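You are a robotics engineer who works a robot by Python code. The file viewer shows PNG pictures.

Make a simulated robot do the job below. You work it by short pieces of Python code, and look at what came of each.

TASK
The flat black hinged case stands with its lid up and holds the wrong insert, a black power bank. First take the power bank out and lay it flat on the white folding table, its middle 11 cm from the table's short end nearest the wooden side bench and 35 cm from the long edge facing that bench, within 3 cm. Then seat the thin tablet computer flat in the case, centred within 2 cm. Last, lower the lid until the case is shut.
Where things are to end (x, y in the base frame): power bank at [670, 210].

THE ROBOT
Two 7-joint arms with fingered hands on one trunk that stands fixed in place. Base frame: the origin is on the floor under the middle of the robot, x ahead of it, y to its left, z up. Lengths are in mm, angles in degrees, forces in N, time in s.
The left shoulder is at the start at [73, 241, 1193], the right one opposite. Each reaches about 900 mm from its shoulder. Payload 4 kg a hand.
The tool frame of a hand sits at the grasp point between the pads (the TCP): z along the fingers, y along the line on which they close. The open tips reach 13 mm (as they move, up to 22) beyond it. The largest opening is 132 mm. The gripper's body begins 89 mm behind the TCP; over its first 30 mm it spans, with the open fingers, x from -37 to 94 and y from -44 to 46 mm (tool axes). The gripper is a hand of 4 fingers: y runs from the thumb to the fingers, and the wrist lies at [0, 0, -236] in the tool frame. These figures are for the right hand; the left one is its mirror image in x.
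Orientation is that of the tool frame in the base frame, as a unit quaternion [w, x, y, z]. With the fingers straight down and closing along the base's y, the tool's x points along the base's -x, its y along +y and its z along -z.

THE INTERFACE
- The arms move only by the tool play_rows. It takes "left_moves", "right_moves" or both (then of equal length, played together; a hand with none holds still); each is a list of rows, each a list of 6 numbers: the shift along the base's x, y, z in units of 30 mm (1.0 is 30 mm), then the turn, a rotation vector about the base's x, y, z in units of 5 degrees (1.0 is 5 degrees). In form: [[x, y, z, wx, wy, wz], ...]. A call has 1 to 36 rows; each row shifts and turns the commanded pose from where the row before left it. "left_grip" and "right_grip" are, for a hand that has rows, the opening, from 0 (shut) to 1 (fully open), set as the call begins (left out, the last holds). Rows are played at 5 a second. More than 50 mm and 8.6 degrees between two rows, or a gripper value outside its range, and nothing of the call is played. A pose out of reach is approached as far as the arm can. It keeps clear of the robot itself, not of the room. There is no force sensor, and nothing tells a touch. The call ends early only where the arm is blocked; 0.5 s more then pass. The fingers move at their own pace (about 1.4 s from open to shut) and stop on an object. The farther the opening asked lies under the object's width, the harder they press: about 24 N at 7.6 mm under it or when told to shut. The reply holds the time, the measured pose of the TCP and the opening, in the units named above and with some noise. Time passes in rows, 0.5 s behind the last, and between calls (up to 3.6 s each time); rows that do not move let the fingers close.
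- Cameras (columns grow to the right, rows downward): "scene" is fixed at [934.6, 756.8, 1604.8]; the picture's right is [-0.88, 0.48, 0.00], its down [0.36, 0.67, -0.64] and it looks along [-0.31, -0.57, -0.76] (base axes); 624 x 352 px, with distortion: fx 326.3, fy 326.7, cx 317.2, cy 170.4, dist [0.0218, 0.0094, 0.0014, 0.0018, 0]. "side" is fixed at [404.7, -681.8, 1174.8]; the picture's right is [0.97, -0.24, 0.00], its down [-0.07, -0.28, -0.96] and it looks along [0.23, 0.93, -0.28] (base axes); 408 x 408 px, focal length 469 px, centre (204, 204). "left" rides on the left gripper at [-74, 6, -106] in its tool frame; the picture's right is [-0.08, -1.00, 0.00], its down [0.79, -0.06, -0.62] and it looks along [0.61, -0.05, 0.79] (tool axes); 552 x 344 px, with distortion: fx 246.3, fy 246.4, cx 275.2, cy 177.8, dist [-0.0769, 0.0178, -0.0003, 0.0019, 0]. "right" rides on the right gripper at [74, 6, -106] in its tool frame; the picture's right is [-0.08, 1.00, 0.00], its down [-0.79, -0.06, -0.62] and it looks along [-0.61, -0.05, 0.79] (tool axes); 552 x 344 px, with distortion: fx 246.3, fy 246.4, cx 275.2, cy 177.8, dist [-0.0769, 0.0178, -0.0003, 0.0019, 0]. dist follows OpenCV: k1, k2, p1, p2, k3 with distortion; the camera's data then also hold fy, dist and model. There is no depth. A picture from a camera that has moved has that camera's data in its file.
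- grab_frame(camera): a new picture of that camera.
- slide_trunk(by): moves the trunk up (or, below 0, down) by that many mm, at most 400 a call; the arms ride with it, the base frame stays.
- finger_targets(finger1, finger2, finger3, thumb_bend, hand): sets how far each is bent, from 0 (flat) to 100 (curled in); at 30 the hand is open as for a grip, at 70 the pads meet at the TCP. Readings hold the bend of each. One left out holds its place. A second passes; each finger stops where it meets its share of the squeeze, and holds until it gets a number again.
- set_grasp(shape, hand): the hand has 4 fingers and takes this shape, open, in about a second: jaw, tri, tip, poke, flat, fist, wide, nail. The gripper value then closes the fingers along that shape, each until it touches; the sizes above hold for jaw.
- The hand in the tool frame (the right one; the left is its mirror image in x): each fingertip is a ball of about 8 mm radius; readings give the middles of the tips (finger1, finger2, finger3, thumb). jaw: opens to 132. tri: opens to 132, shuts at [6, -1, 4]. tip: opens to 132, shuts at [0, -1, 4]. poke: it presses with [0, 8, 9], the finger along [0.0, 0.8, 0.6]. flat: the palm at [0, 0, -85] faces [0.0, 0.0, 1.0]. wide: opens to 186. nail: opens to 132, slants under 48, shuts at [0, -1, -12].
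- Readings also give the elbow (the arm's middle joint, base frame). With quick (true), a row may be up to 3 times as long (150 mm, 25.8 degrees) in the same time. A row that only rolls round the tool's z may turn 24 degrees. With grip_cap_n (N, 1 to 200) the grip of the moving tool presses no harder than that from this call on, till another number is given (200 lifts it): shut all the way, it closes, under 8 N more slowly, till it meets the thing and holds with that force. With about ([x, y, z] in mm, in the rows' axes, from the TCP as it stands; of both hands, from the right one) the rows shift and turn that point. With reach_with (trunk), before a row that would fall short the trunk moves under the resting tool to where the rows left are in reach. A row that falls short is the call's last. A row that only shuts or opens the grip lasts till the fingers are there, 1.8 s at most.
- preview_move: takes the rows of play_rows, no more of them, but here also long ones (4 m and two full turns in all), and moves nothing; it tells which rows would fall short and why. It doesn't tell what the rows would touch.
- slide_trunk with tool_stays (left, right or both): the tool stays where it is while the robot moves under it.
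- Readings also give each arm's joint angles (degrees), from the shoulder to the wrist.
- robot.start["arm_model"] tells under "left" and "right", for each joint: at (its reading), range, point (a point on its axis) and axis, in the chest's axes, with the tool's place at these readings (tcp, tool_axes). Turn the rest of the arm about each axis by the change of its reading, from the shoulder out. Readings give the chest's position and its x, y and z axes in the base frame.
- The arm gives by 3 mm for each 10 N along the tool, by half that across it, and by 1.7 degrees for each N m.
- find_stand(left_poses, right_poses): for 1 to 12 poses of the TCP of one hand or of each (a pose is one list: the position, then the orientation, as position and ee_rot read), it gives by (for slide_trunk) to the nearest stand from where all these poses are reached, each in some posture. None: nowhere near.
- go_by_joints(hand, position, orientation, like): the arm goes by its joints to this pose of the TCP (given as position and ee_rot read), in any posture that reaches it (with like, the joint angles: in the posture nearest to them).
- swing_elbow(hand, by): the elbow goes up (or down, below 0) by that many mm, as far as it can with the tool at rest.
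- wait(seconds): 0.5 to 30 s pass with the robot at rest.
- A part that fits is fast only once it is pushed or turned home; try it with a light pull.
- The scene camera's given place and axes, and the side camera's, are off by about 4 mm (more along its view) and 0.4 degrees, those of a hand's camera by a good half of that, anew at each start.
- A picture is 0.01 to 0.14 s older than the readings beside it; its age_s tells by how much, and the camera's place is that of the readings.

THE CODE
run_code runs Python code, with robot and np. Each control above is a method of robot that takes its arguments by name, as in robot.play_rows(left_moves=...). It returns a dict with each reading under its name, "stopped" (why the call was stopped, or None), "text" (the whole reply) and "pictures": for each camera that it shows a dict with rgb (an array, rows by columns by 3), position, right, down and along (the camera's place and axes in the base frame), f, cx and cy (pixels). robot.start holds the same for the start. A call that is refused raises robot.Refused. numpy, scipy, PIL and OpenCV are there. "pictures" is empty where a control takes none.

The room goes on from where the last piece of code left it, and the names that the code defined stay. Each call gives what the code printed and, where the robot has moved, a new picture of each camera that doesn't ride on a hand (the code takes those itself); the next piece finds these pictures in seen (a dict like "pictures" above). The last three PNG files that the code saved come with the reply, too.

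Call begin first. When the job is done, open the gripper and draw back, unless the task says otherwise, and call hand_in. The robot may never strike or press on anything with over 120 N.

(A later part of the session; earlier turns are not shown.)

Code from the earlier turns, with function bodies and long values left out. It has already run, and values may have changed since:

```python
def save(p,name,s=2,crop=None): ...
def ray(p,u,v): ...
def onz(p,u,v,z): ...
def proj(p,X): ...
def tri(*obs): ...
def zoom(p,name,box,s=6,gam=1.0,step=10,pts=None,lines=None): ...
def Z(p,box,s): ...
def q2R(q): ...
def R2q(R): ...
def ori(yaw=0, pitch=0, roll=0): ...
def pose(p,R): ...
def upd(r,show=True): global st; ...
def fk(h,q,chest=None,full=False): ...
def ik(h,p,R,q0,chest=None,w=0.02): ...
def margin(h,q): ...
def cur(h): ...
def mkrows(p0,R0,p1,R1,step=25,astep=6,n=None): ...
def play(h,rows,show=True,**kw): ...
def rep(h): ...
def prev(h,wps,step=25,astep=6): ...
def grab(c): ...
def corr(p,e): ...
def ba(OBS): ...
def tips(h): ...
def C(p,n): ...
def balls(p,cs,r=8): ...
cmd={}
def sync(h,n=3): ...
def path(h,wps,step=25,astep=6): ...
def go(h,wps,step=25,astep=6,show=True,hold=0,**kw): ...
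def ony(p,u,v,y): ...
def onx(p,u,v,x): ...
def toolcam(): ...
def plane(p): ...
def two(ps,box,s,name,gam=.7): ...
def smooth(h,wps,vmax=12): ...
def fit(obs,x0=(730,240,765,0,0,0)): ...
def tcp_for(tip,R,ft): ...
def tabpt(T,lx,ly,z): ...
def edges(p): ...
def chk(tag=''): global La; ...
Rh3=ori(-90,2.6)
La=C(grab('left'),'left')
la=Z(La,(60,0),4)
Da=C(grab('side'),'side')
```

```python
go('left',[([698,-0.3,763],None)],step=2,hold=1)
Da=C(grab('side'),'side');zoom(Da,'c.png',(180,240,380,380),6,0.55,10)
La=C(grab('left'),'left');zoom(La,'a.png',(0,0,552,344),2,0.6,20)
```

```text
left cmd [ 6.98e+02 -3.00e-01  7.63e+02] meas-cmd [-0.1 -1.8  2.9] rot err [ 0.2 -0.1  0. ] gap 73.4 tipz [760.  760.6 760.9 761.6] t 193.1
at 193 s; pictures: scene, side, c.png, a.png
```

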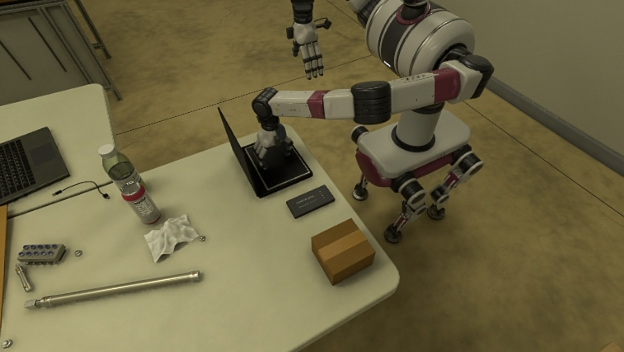

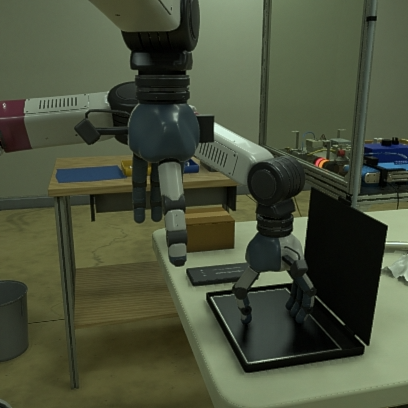

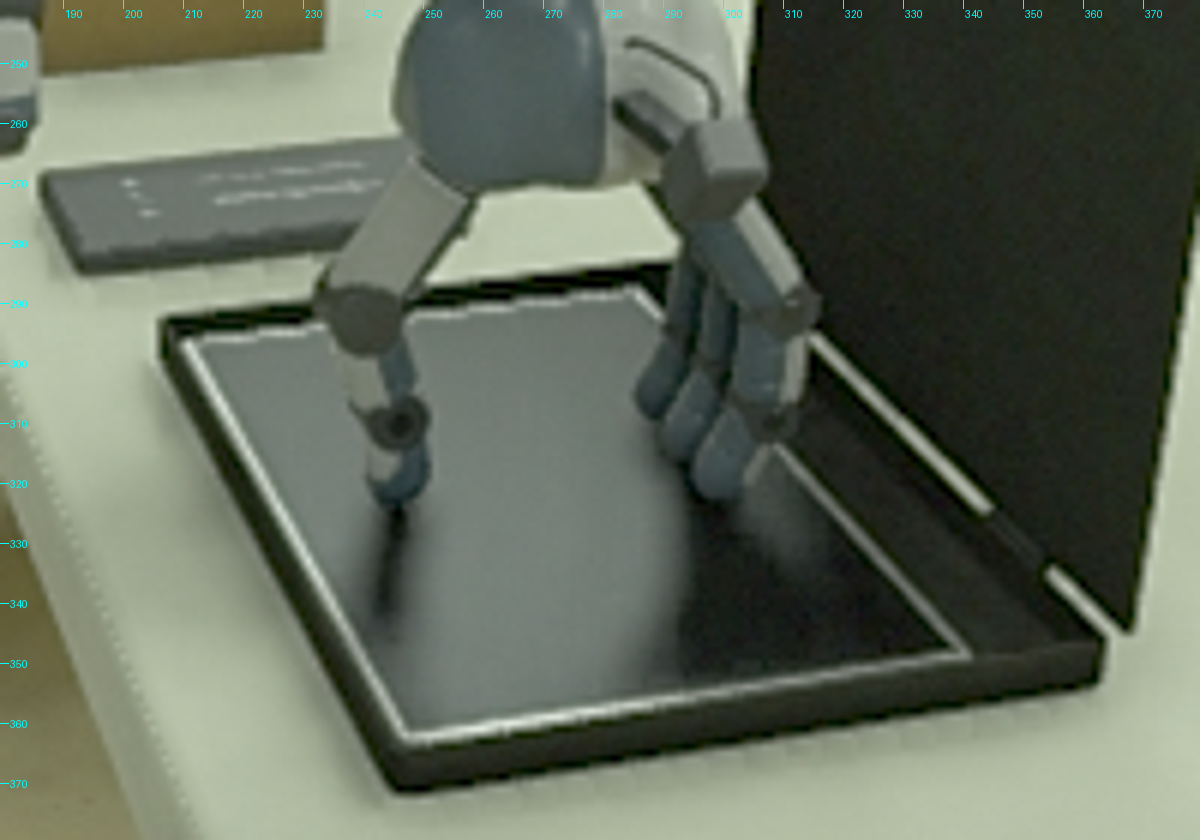

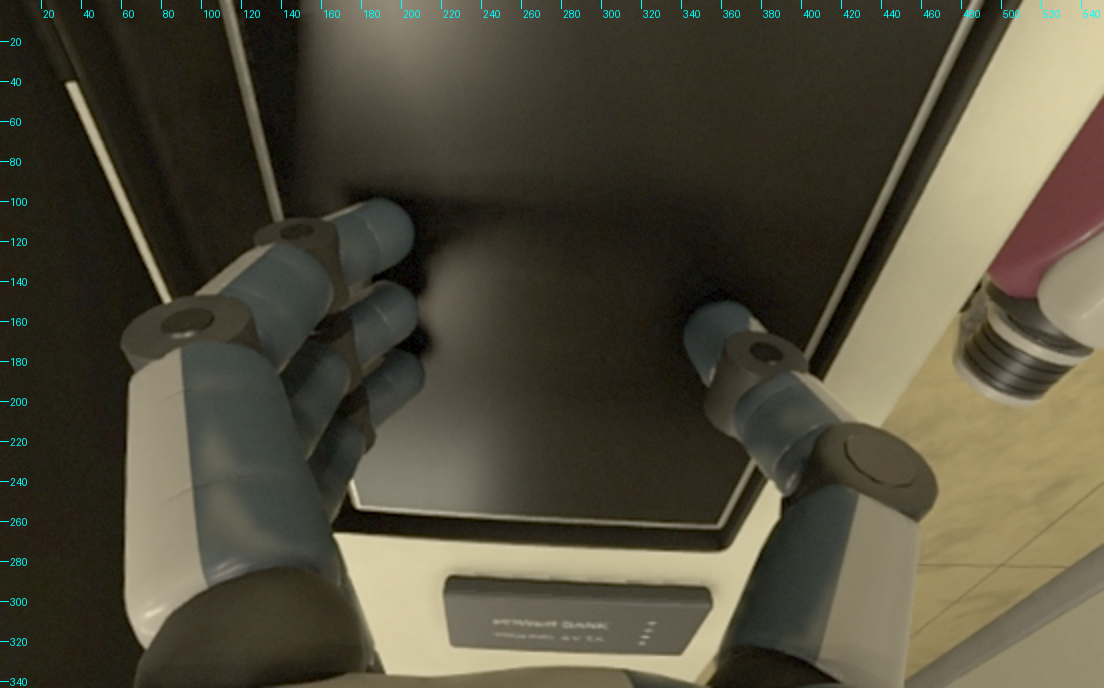

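```python
go('left',[([690,-1,790],None),([680,-1,820],ori(-90)),([680,-2,820],ori(-179.9))],step=12,astep=8,hold=1)
upd(robot.set_grasp(shape='wide',hand='left'),False)
Rw=ori(-179.9,0,-0.9)
go('left',[([690,-2,765],Rw)],step=12,left_grip=0.95,hold=1);print(tips('left').round(1))
for z in (755,752,750,748.5,747,745.5):
    go('left',[([690,-2,z],None)],step=5,hold=2)
    if cur('left')[0][2]-z>1.6:break
La0=C(grab('left'),'left')
go('left',[([699,-1.5,z],None)],step=2,hold=1)
Da=C(grab('side'),'side');zoom(Da,'c.png',(180,240,380,380),6,0.55,10)
La=C(grab('left'),'left');zoom(La0,'a.png',(0,0,552,344),2,0.6,20);zoom(La,'b.png',(0,0,552,344),2,0.6,20)
```

```text
left cmd [680.  -2. 820.] meas-cmd [ 0.3 -0.3 -1. ] rot err [ 0.  -0.2 -0.2] gap 73.3 tipz [812.6 813.2 813.5 815.2] t 197.1
left cmd [690.  -2. 765.] meas-cmd [ 0.1 -2.2 -0.9] rot err [-0.1 -0.   0. ] gap 173.4 tipz [773.6 774.8 774.7 774.1] t 199.5
[[ 667.1  -99.5  773.6]
 [ 691.2 -100.   774.8]
 [ 713.5 -101.3  774.7]
 [ 690.4   93.2  774.1]]
left cmd [690.  -2. 755.] meas-cmd [-0.3 -2.1 -1.3] rot err [-0.1 -0.1  0. ] gap 174.0 tipz [763.2 764.4 764.4 763.7] t 200.3
left cmd [690.  -2. 752.] meas-cmd [ 0.1 -2.2 -0.6] rot err [-0.1 -0.1  0. ] gap 174.0 tipz [760.9 762.1 762.1 761.4] t 201.0
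left cmd [690.  -2. 750.] meas-cmd [-0.3 -1.6 -0.4] rot err [-0.  -0.1  0. ] gap 173.8 tipz [758.9 760.1 760.1 759.8] t 201.7
left cmd [690.   -2.  748.5] meas-cmd [ 0.1 -1.8  0.6] rot err [-0.1 -0.2  0. ] gap 177.1 tipz [758.8 759.  757.9 759.2] t 202.8
left cmd [690.  -2. 747.] meas-cmd [ 0.  -2.4  0.1] rot err [-0.1 -0.1  0. ] gap 177.9 tipz [757.3 756.9 757.7 758.5] t 204.0
left cmd [690.   -2.  745.5] meas-cmd [-0.2 -2.3  1.5] rot err [-0.  -0.1  0. ] gap 177.1 tipz [757.  756.6 757.4 757. ] t 205.1
left cmd [699.   -1.5 745.5] meas-cmd [-2.  -1.8  2.8] rot err [-0.  -0.1  0. ] gap 177.1 tipz [758.3 757.9 758.7 759.6] t 206.7
at 207 s; pictures: scene, side, c.png, a.png, b.png
```

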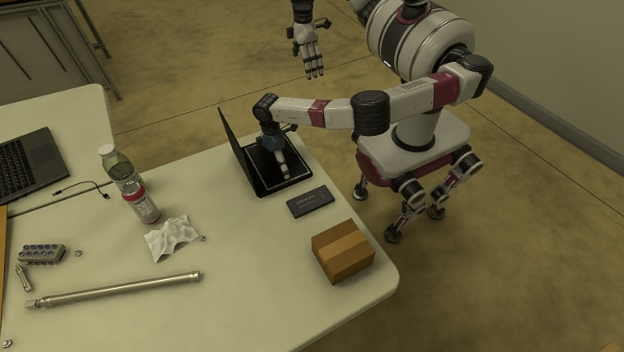

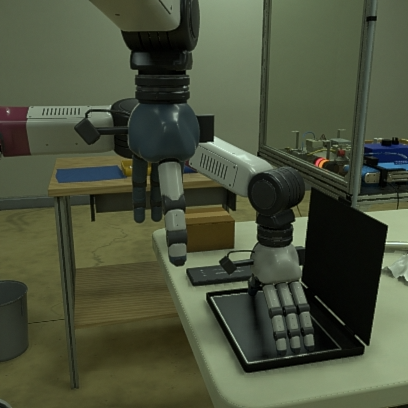

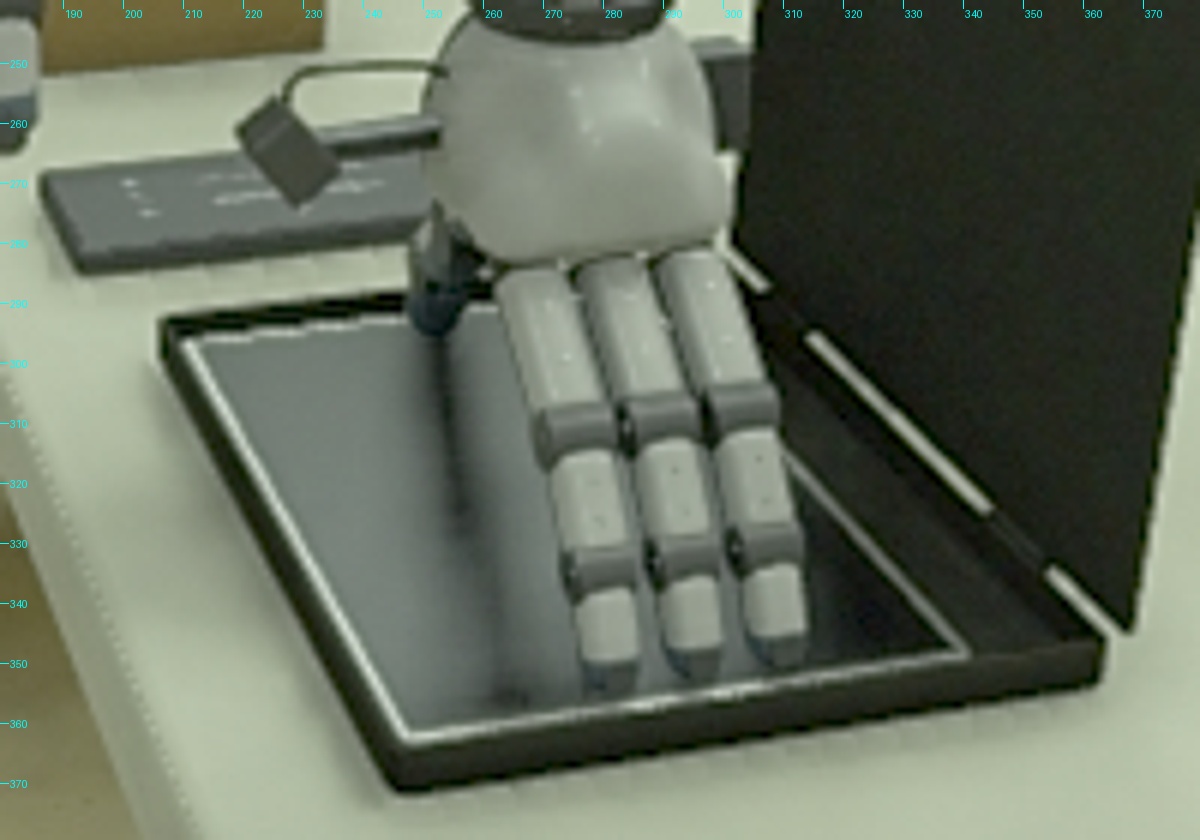

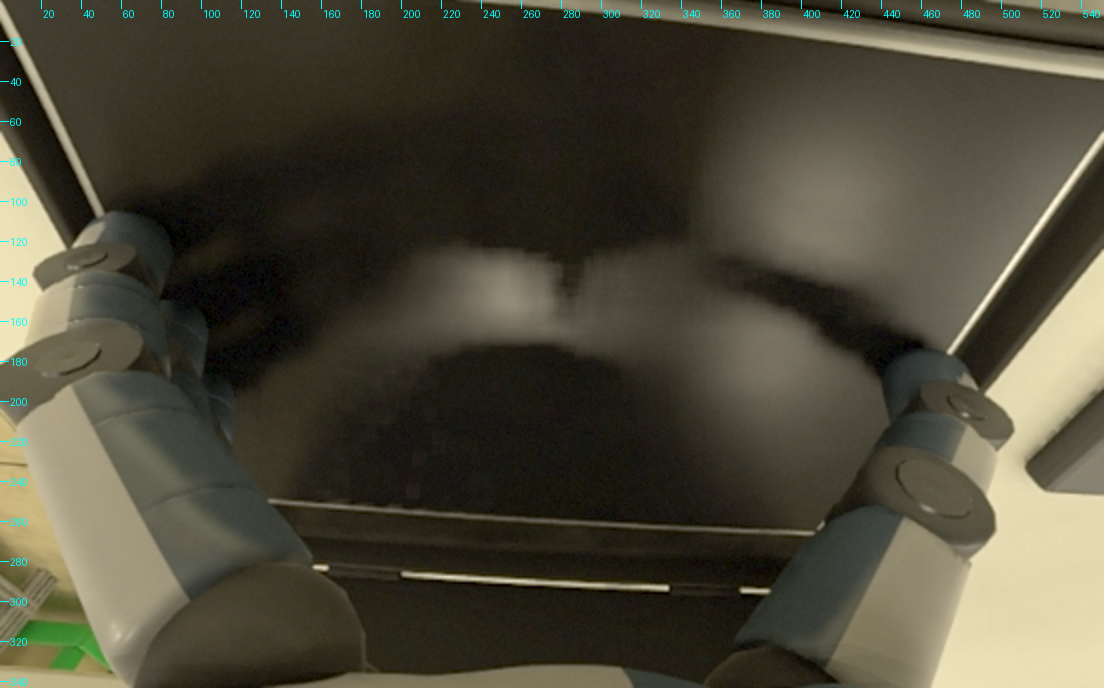

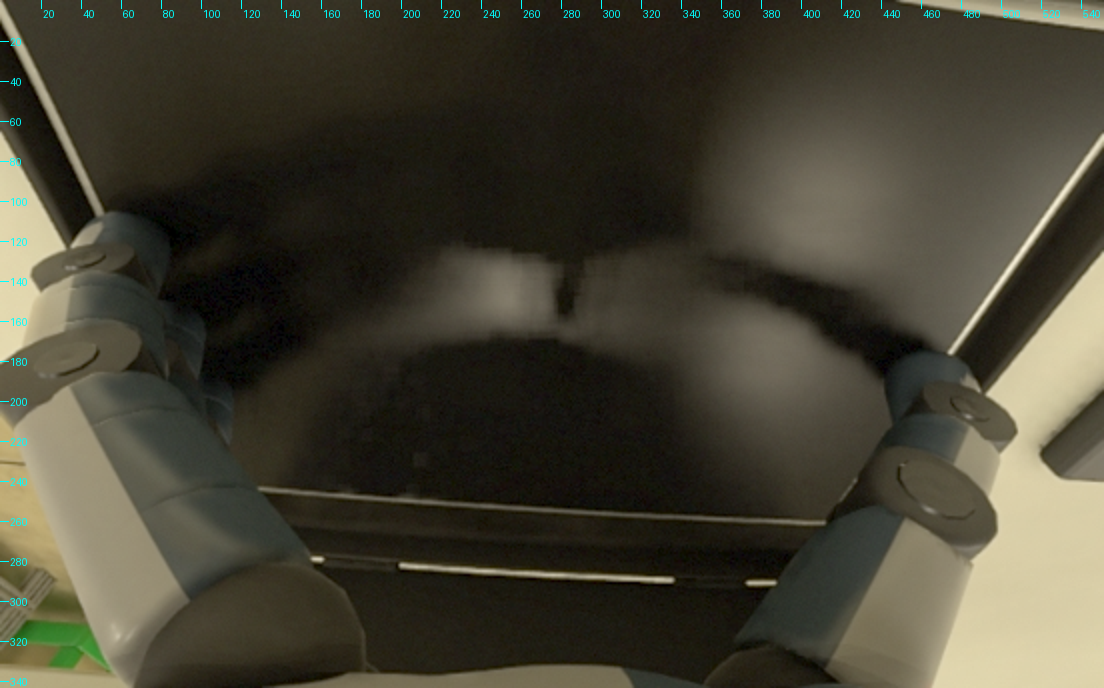

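```python
go('left',[([695,-1.5,756],None),([688,-1,754],None),([688,-1,746],None),([688,-1,740.5],None)],step=4,hold=2)
La0=C(grab('left'),'left');Da0=C(grab('side'),'side')
go('left',[([699,-0.5,740.5],None)],step=2,hold=1)
Da=C(grab('side'),'side');two([Da0,Da],(195,275,375,380),4,'c.png',.55)
La=C(grab('left'),'left');two([La0,La],(100,200,450,344),2,'a.png',.6)
```

```text
left cmd [688.   -1.  740.5] meas-cmd [ 1.9 -3.1  6.1] rot err [-0.1 -0.2  0. ] gap 178.4 tipz [756.7 758.3 758.5 758.6] t 209.5
left cmd [ 6.990e+02 -5.000e-01  7.405e+02] meas-cmd [-1.2 -2.3  6.8] rot err [-0.1 -0.2  0. ] gap 178.0 tipz [757.4 757.7 758.3 758.3] t 211.4
at 211 s; pictures: scene, side, c.png, t.png, a.png
```

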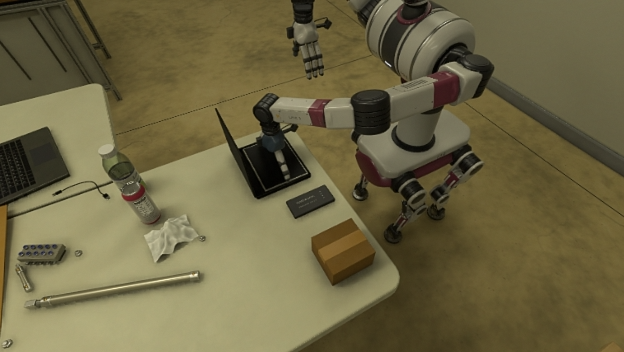

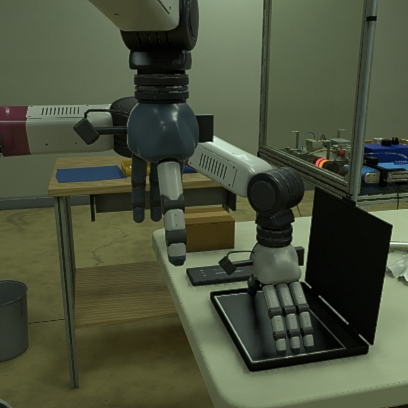

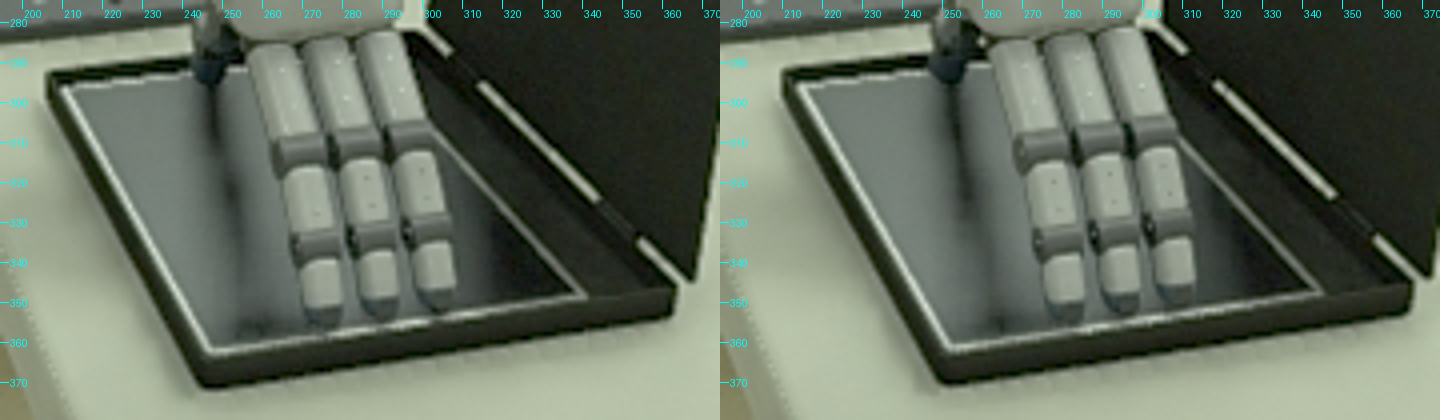

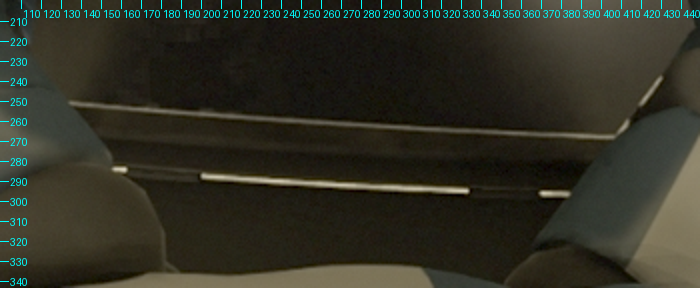

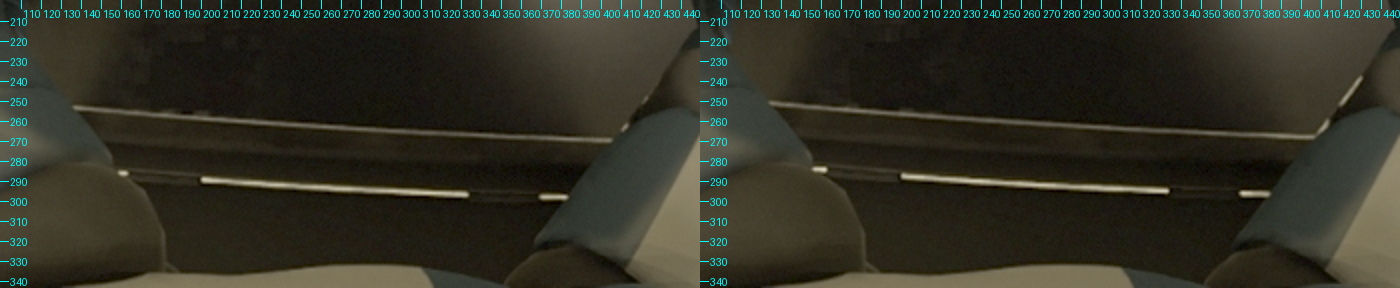

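```python
go('left',[([686,-1,740.5],None)],step=2,hold=1)
go('left',[([689,-1,750],None),([689,-1,770],None),([680,-1,830],ori(-179.9))],step=8,hold=1)
upd(robot.set_grasp(shape='jaw',hand='left'),False)
go('left',[([680,-20,840],ori(-135)),([685,-60,850],ori(-90))],astep=8,hold=1,left_grip=1)
La=C(grab('left'),'left');zoom(La,'a.png',(60,0,460,344),4,0.5,20)
Da=C(grab('side'),'side');zoom(Da,'c.png',(195,175,405,380),6,0.55,10)
Sa=C(grab('scene'),'scene');zoom(Sa,'b.png',(205,95,345,225),7,0.55,10)
```

```text
left cmd [686.   -1.  740.5] meas-cmd [ 2.9 -0.9  7.1] rot err [ 0.2 -0.5 -0.2] gap 177.8 tipz [757.1 757.4 758.2 758.4] t 213.6
left cmd [680.  -1. 830.] meas-cmd [ 0.3 -2.4 -1.7] rot err [-0.2 -0.  -0.2] gap 176.5 tipz [837.2 837.4 836.5 839.9] t 216.8
left cmd [685. -60. 850.] meas-cmd [ 0.3 -4.3  0.2] rot err [ 0.3  0.2 -0. ] gap 131.4 tipz [844.8 845.1 845.4 846.4] t 220.6
at 221 s; pictures: scene, side, a.png, c.png, b.png
```

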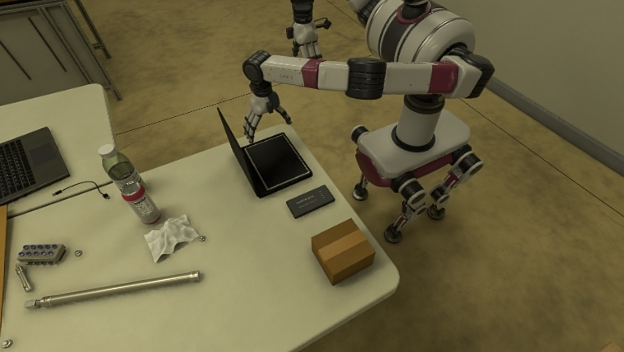

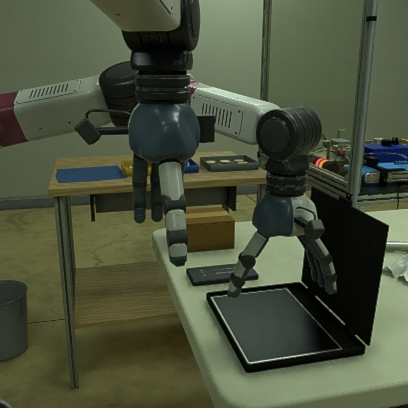

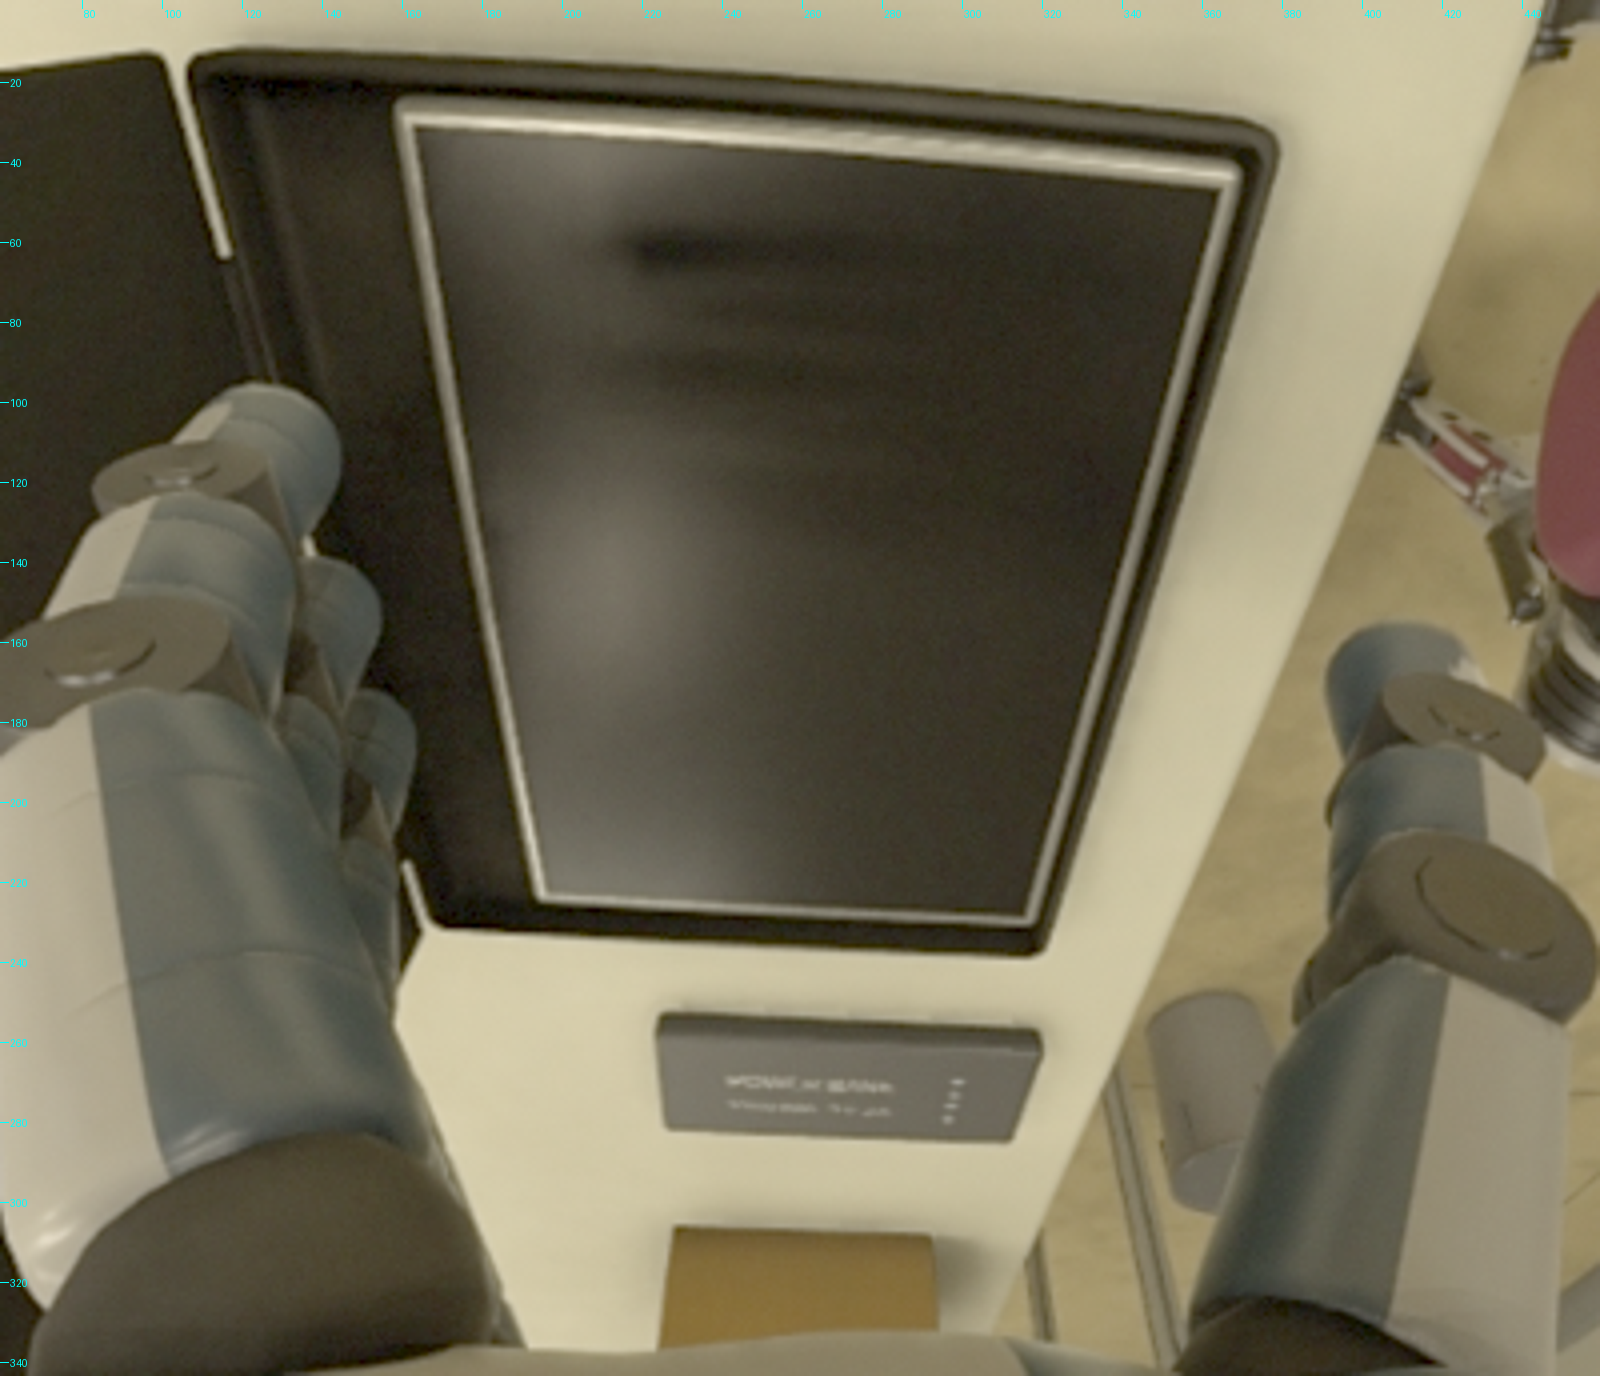

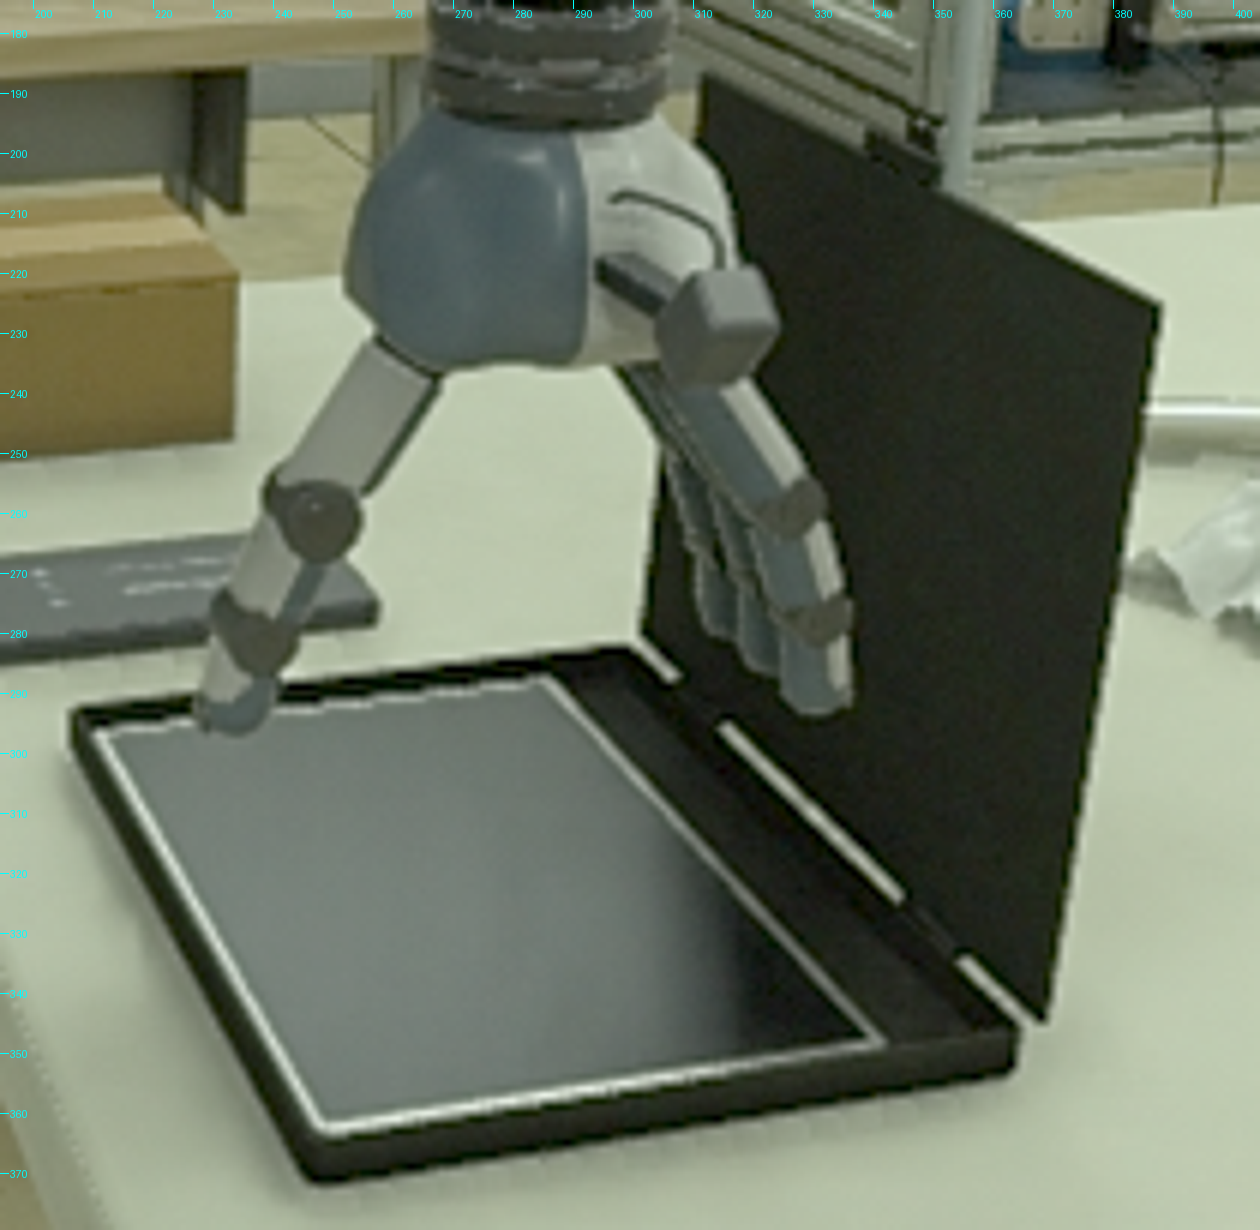

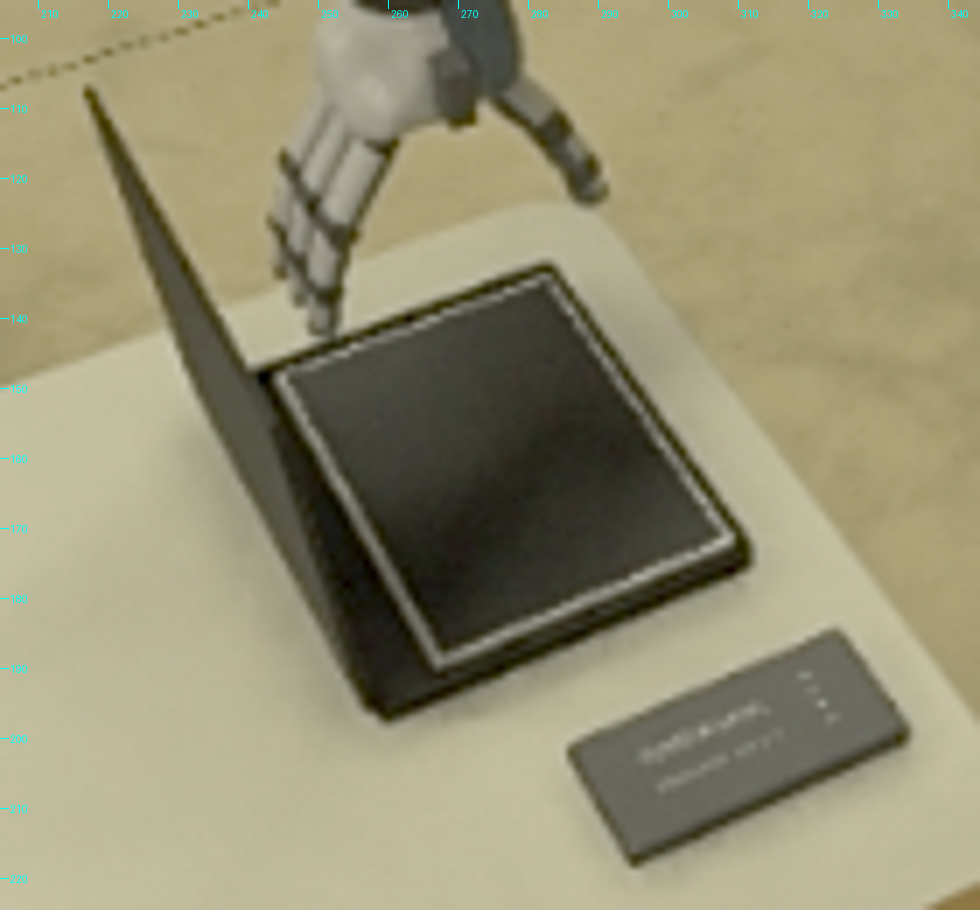

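```python
la=Z(La,(60,0),4);da=Z(Da,(195,175),6);sa=Z(Sa,(205,95),7)
T=fit([('BR',la(415,128)),('FR',la(1222,189)),('FL',la(1026,916)),('BL',la(546,897))],(693,0,753,0,0,0))
cs=np.array([onz(*la(*a),758) for a in((183,49),(1283,126),(1043,957),(430,927))]);print(cs.round(1),cs.mean(0).round(1))
ts=np.array([onz(*la(*a),753.3) for a in((415,128),(1222,189),(1026,916),(546,897))]);print('tablet',ts.mean(0).round(1))
print('lid TR',tri(da(1162,304),sa(88,86)),'TL',ony(*da(702,72),116.5).round(1),ony(*sa(274,425),116.5).round(1),'TR y',ony(*da(1162,304),-119).round(1))
print('tab',ony(*da(868,131),20).round(1),ony(*da(938,165),-20).round(1))
print('pb',np.mean([onz(*sa(*a),755) for a in((838,628),(910,733),(636,858),(568,750))],0).round(1))
print(sync('left'),sync('right',1))
p,R=cmd['right'];prev('right',[(p+[-10,-110,10],R)])
```

```text
[ 6.956e+02 -3.200e+00  7.522e+02  5.000e-01 -9.000e-01 -1.000e-01] rms 0.08
[[ 807.8 -120.   758. ]
 [ 614.4 -120.5  758. ]
 [ 613.2  114.8  758. ]
 [ 809.3  115.1  758. ]] [711.2  -2.6 758. ]
tablet [696.   -3.4 753.3]
lid TR (array([ 823.8, -117.4,  955.1]), [0.2, 0.2]) TL [819.  116.5 955.1] [823.1 116.5 950.3] TR y [ 822.4 -119.   955.6]
tab [822.2  20.  961.4] [820.6 -20.  962.6]
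pb [672.  214.4 755. ]
[685.2 -64.4 849.7] [ 491.7 -160.3  989.1]
every row is in reach
right fingertips at the last pose, as now bent (base frame): [[458.0, -195.0, 994.0], [481.0, -195.0, 994.0], [504.0, -195.0, 994.0], [481.0, -344.0, 995.0]]
at 223 s; pictures: scene, side
```

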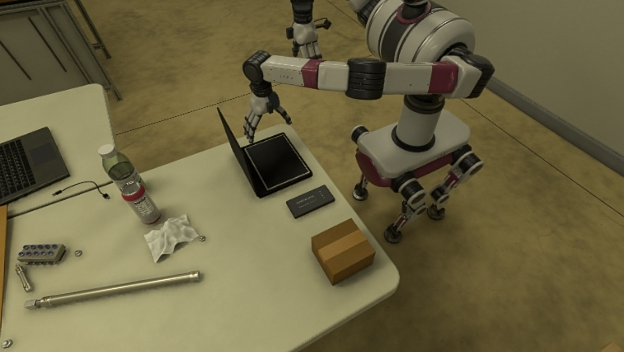

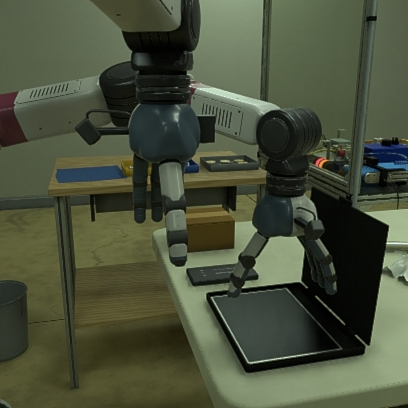

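```python
p,R=cmd['right'];w=[(p+[-10,-110,10],R),([440,-290,1000],R)];prev('right',w)
go('right',[(p+[-10,-110,10],R)],hold=1)
HG=np.array([810,-2.5,759.5])
def lidpose(phi,delta,r,off,ty):
    a=np.radians(phi);u=np.array([-np.cos(a),0,np.sin(a)]);n=np.array([np.sin(a),0,np.cos(a)])
    R=ori(-90,phi-90+delta)
    return HG+r*u+off*n-R.apply([0,ty,5]),R
s,Rs=lidpose(94,-38,184,18,31)
w=[([680,-10,900],ori(-90,-12)),([700,-2.5,995],Rs),(s+[2,0,62],Rs)]
prev('left',w+[(s,Rs)]+[lidpose(ph,d,184,10,31) for ph,d in((80,-30),(60,-16),(40,-2),(20,8),(3,15))])
go('left',w,hold=1,left_grip=0.35);print(tips('left').round(1));rep('left')
Da=C(grab('side'),'side');zoom(Da,'c.png',(195,100,405,380),4,0.55,10)
La=C(grab('left'),'left');zoom(La,'a.png',(0,0,552,344),2,0.6,20)
```

```text
every row is in reach
right fingertips at the last pose, as now bent (base frame): [[417.0, -215.0, 995.0], [440.0, -215.0, 995.0], [463.0, -215.0, 995.0], [440.0, -364.0, 996.0]]
right cmd [ 481.7 -270.3  999.1] meas-cmd [-1.9  1.4 -0.5] rot err [ 0.1 -0.1  0.1] gap 131.8 tipz [993.7 993.7 993.9 995.6] t 224.5
every row is in reach
left fingertips at the last pose, as now bent (base frame): [[640.0, -23.0, 820.0], [640.0, 0.0, 820.0], [640.0, 23.0, 820.0], [593.0, 0.0, 679.0]]
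left cmd [814.3  -2.5 990.6] meas-cmd [-1.3  2.1 -0.7] rot err [-0.2 -0.1 -0. ] gap 45.9 tipz [1003.6 1003.6 1003.1  968.3] t 227.5
[[ 8.4130e+02 -2.4200e+01  1.0036e+03]
 [ 8.4160e+02 -8.0000e-01  1.0036e+03]
 [ 8.4140e+02  2.2800e+01  1.0031e+03]
 [ 7.8790e+02 -5.0000e-01  9.6830e+02]]
left t 227.5 [ 8.130e+02 -4.000e-01  9.899e+02] yaw/pitch/roll [-90.1 -34.1  -0.2] gap 45.9 J [140.8, 3.9, 66.4, 63.9, -86.1, -65.0, 60.7] chest [136.2, 0.7, 1067.9]
at 227 s; pictures: scene, side, c.png, a.png
```

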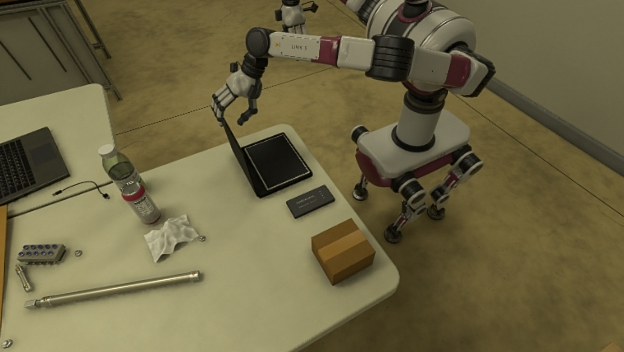

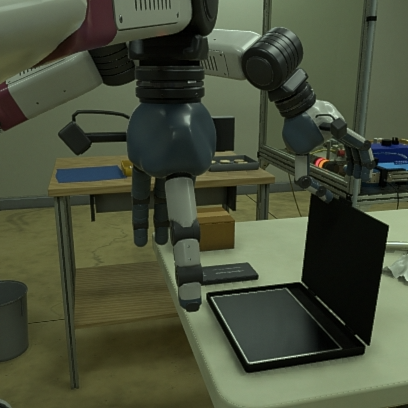

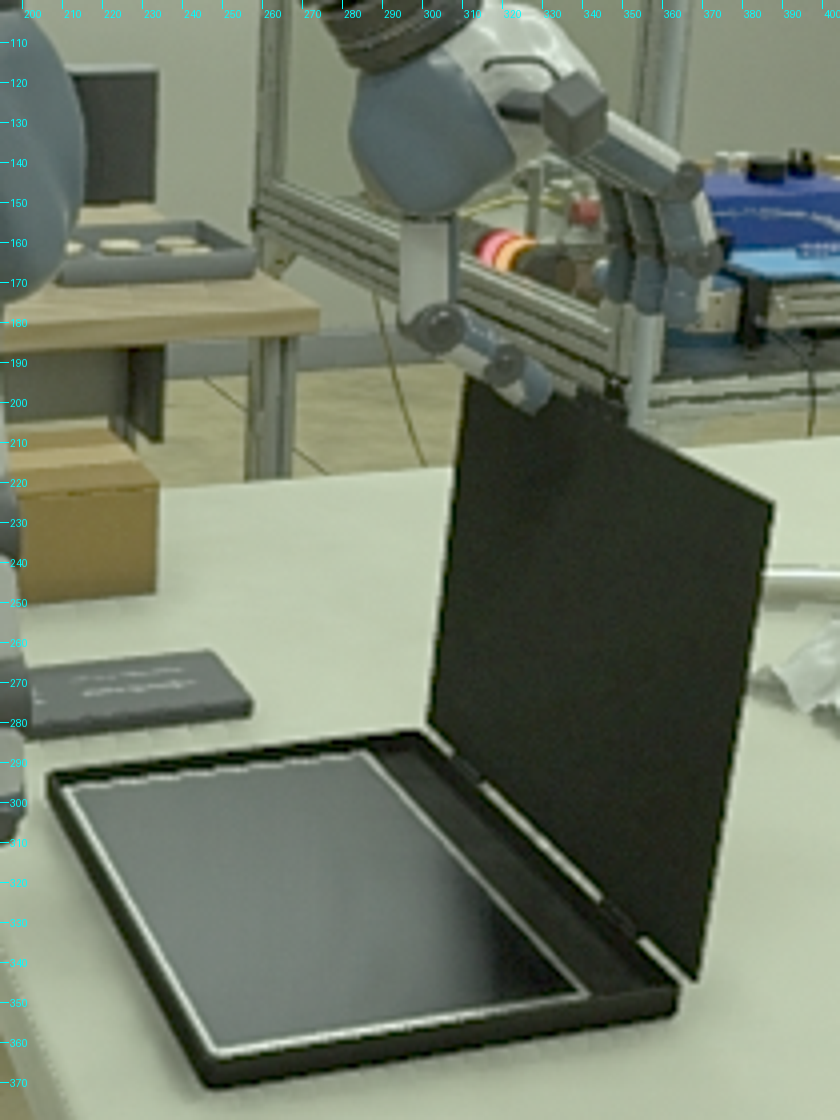

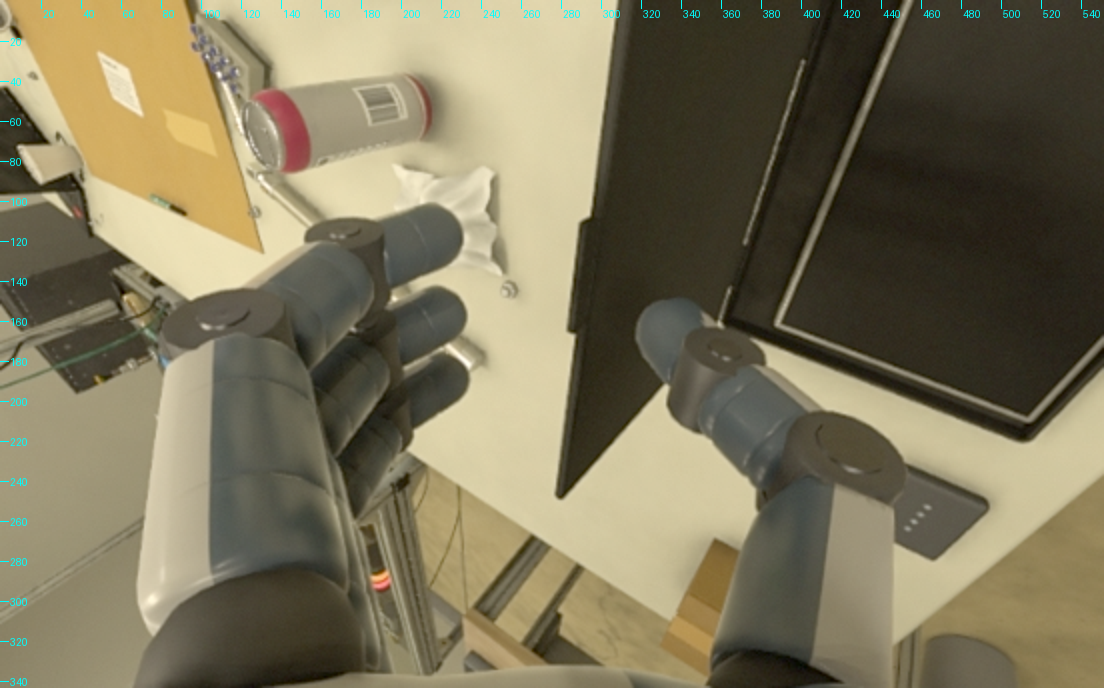

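```python
go('left',[(s,Rs)],step=10,hold=1)
La=C(grab('left'),'left');zoom(La,'a.png',(100,0,500,344),2,0.6,20)
dl=lambda ph:np.interp(ph,[0,20,40,60,80,94],[15,8,-2,-16,-30,-38])
go('left',[lidpose(ph,dl(ph),184,11,31) for ph in np.linspace(94,60,15)],step=10,hold=2);print(tips('left').round(1))
Da=C(grab('side'),'side');zoom(Da,'c.png',(195,120,405,380),4,0.55,10)
La=C(grab('left'),'left');zoom(La,'b.png',(0,0,552,344),2,0.6,20)
```

```text
left cmd [812.3  -2.5 928.6] meas-cmd [-0.7  3.8 -0.5] rot err [-0.2 -0.1 -0. ] gap 45.9 tipz [941.8 941.8 941.3 906.5] t 229.3
left cmd [702.4  -2.5 905.5] meas-cmd [-1.3  3.   0.4] rot err [-0.3  0.  -0.1] gap 46.0 tipz [925.2 925.2 924.7 879.6] t 232.8
[[ 7.260e+02 -2.330e+01  9.252e+02]
 [ 7.263e+02  1.000e-01  9.252e+02]
 [ 7.262e+02  2.370e+01  9.247e+02]
 [ 6.810e+02  3.000e-01  8.796e+02]]
at 233 s; pictures: scene, side, a.png, c.png, b.png
```

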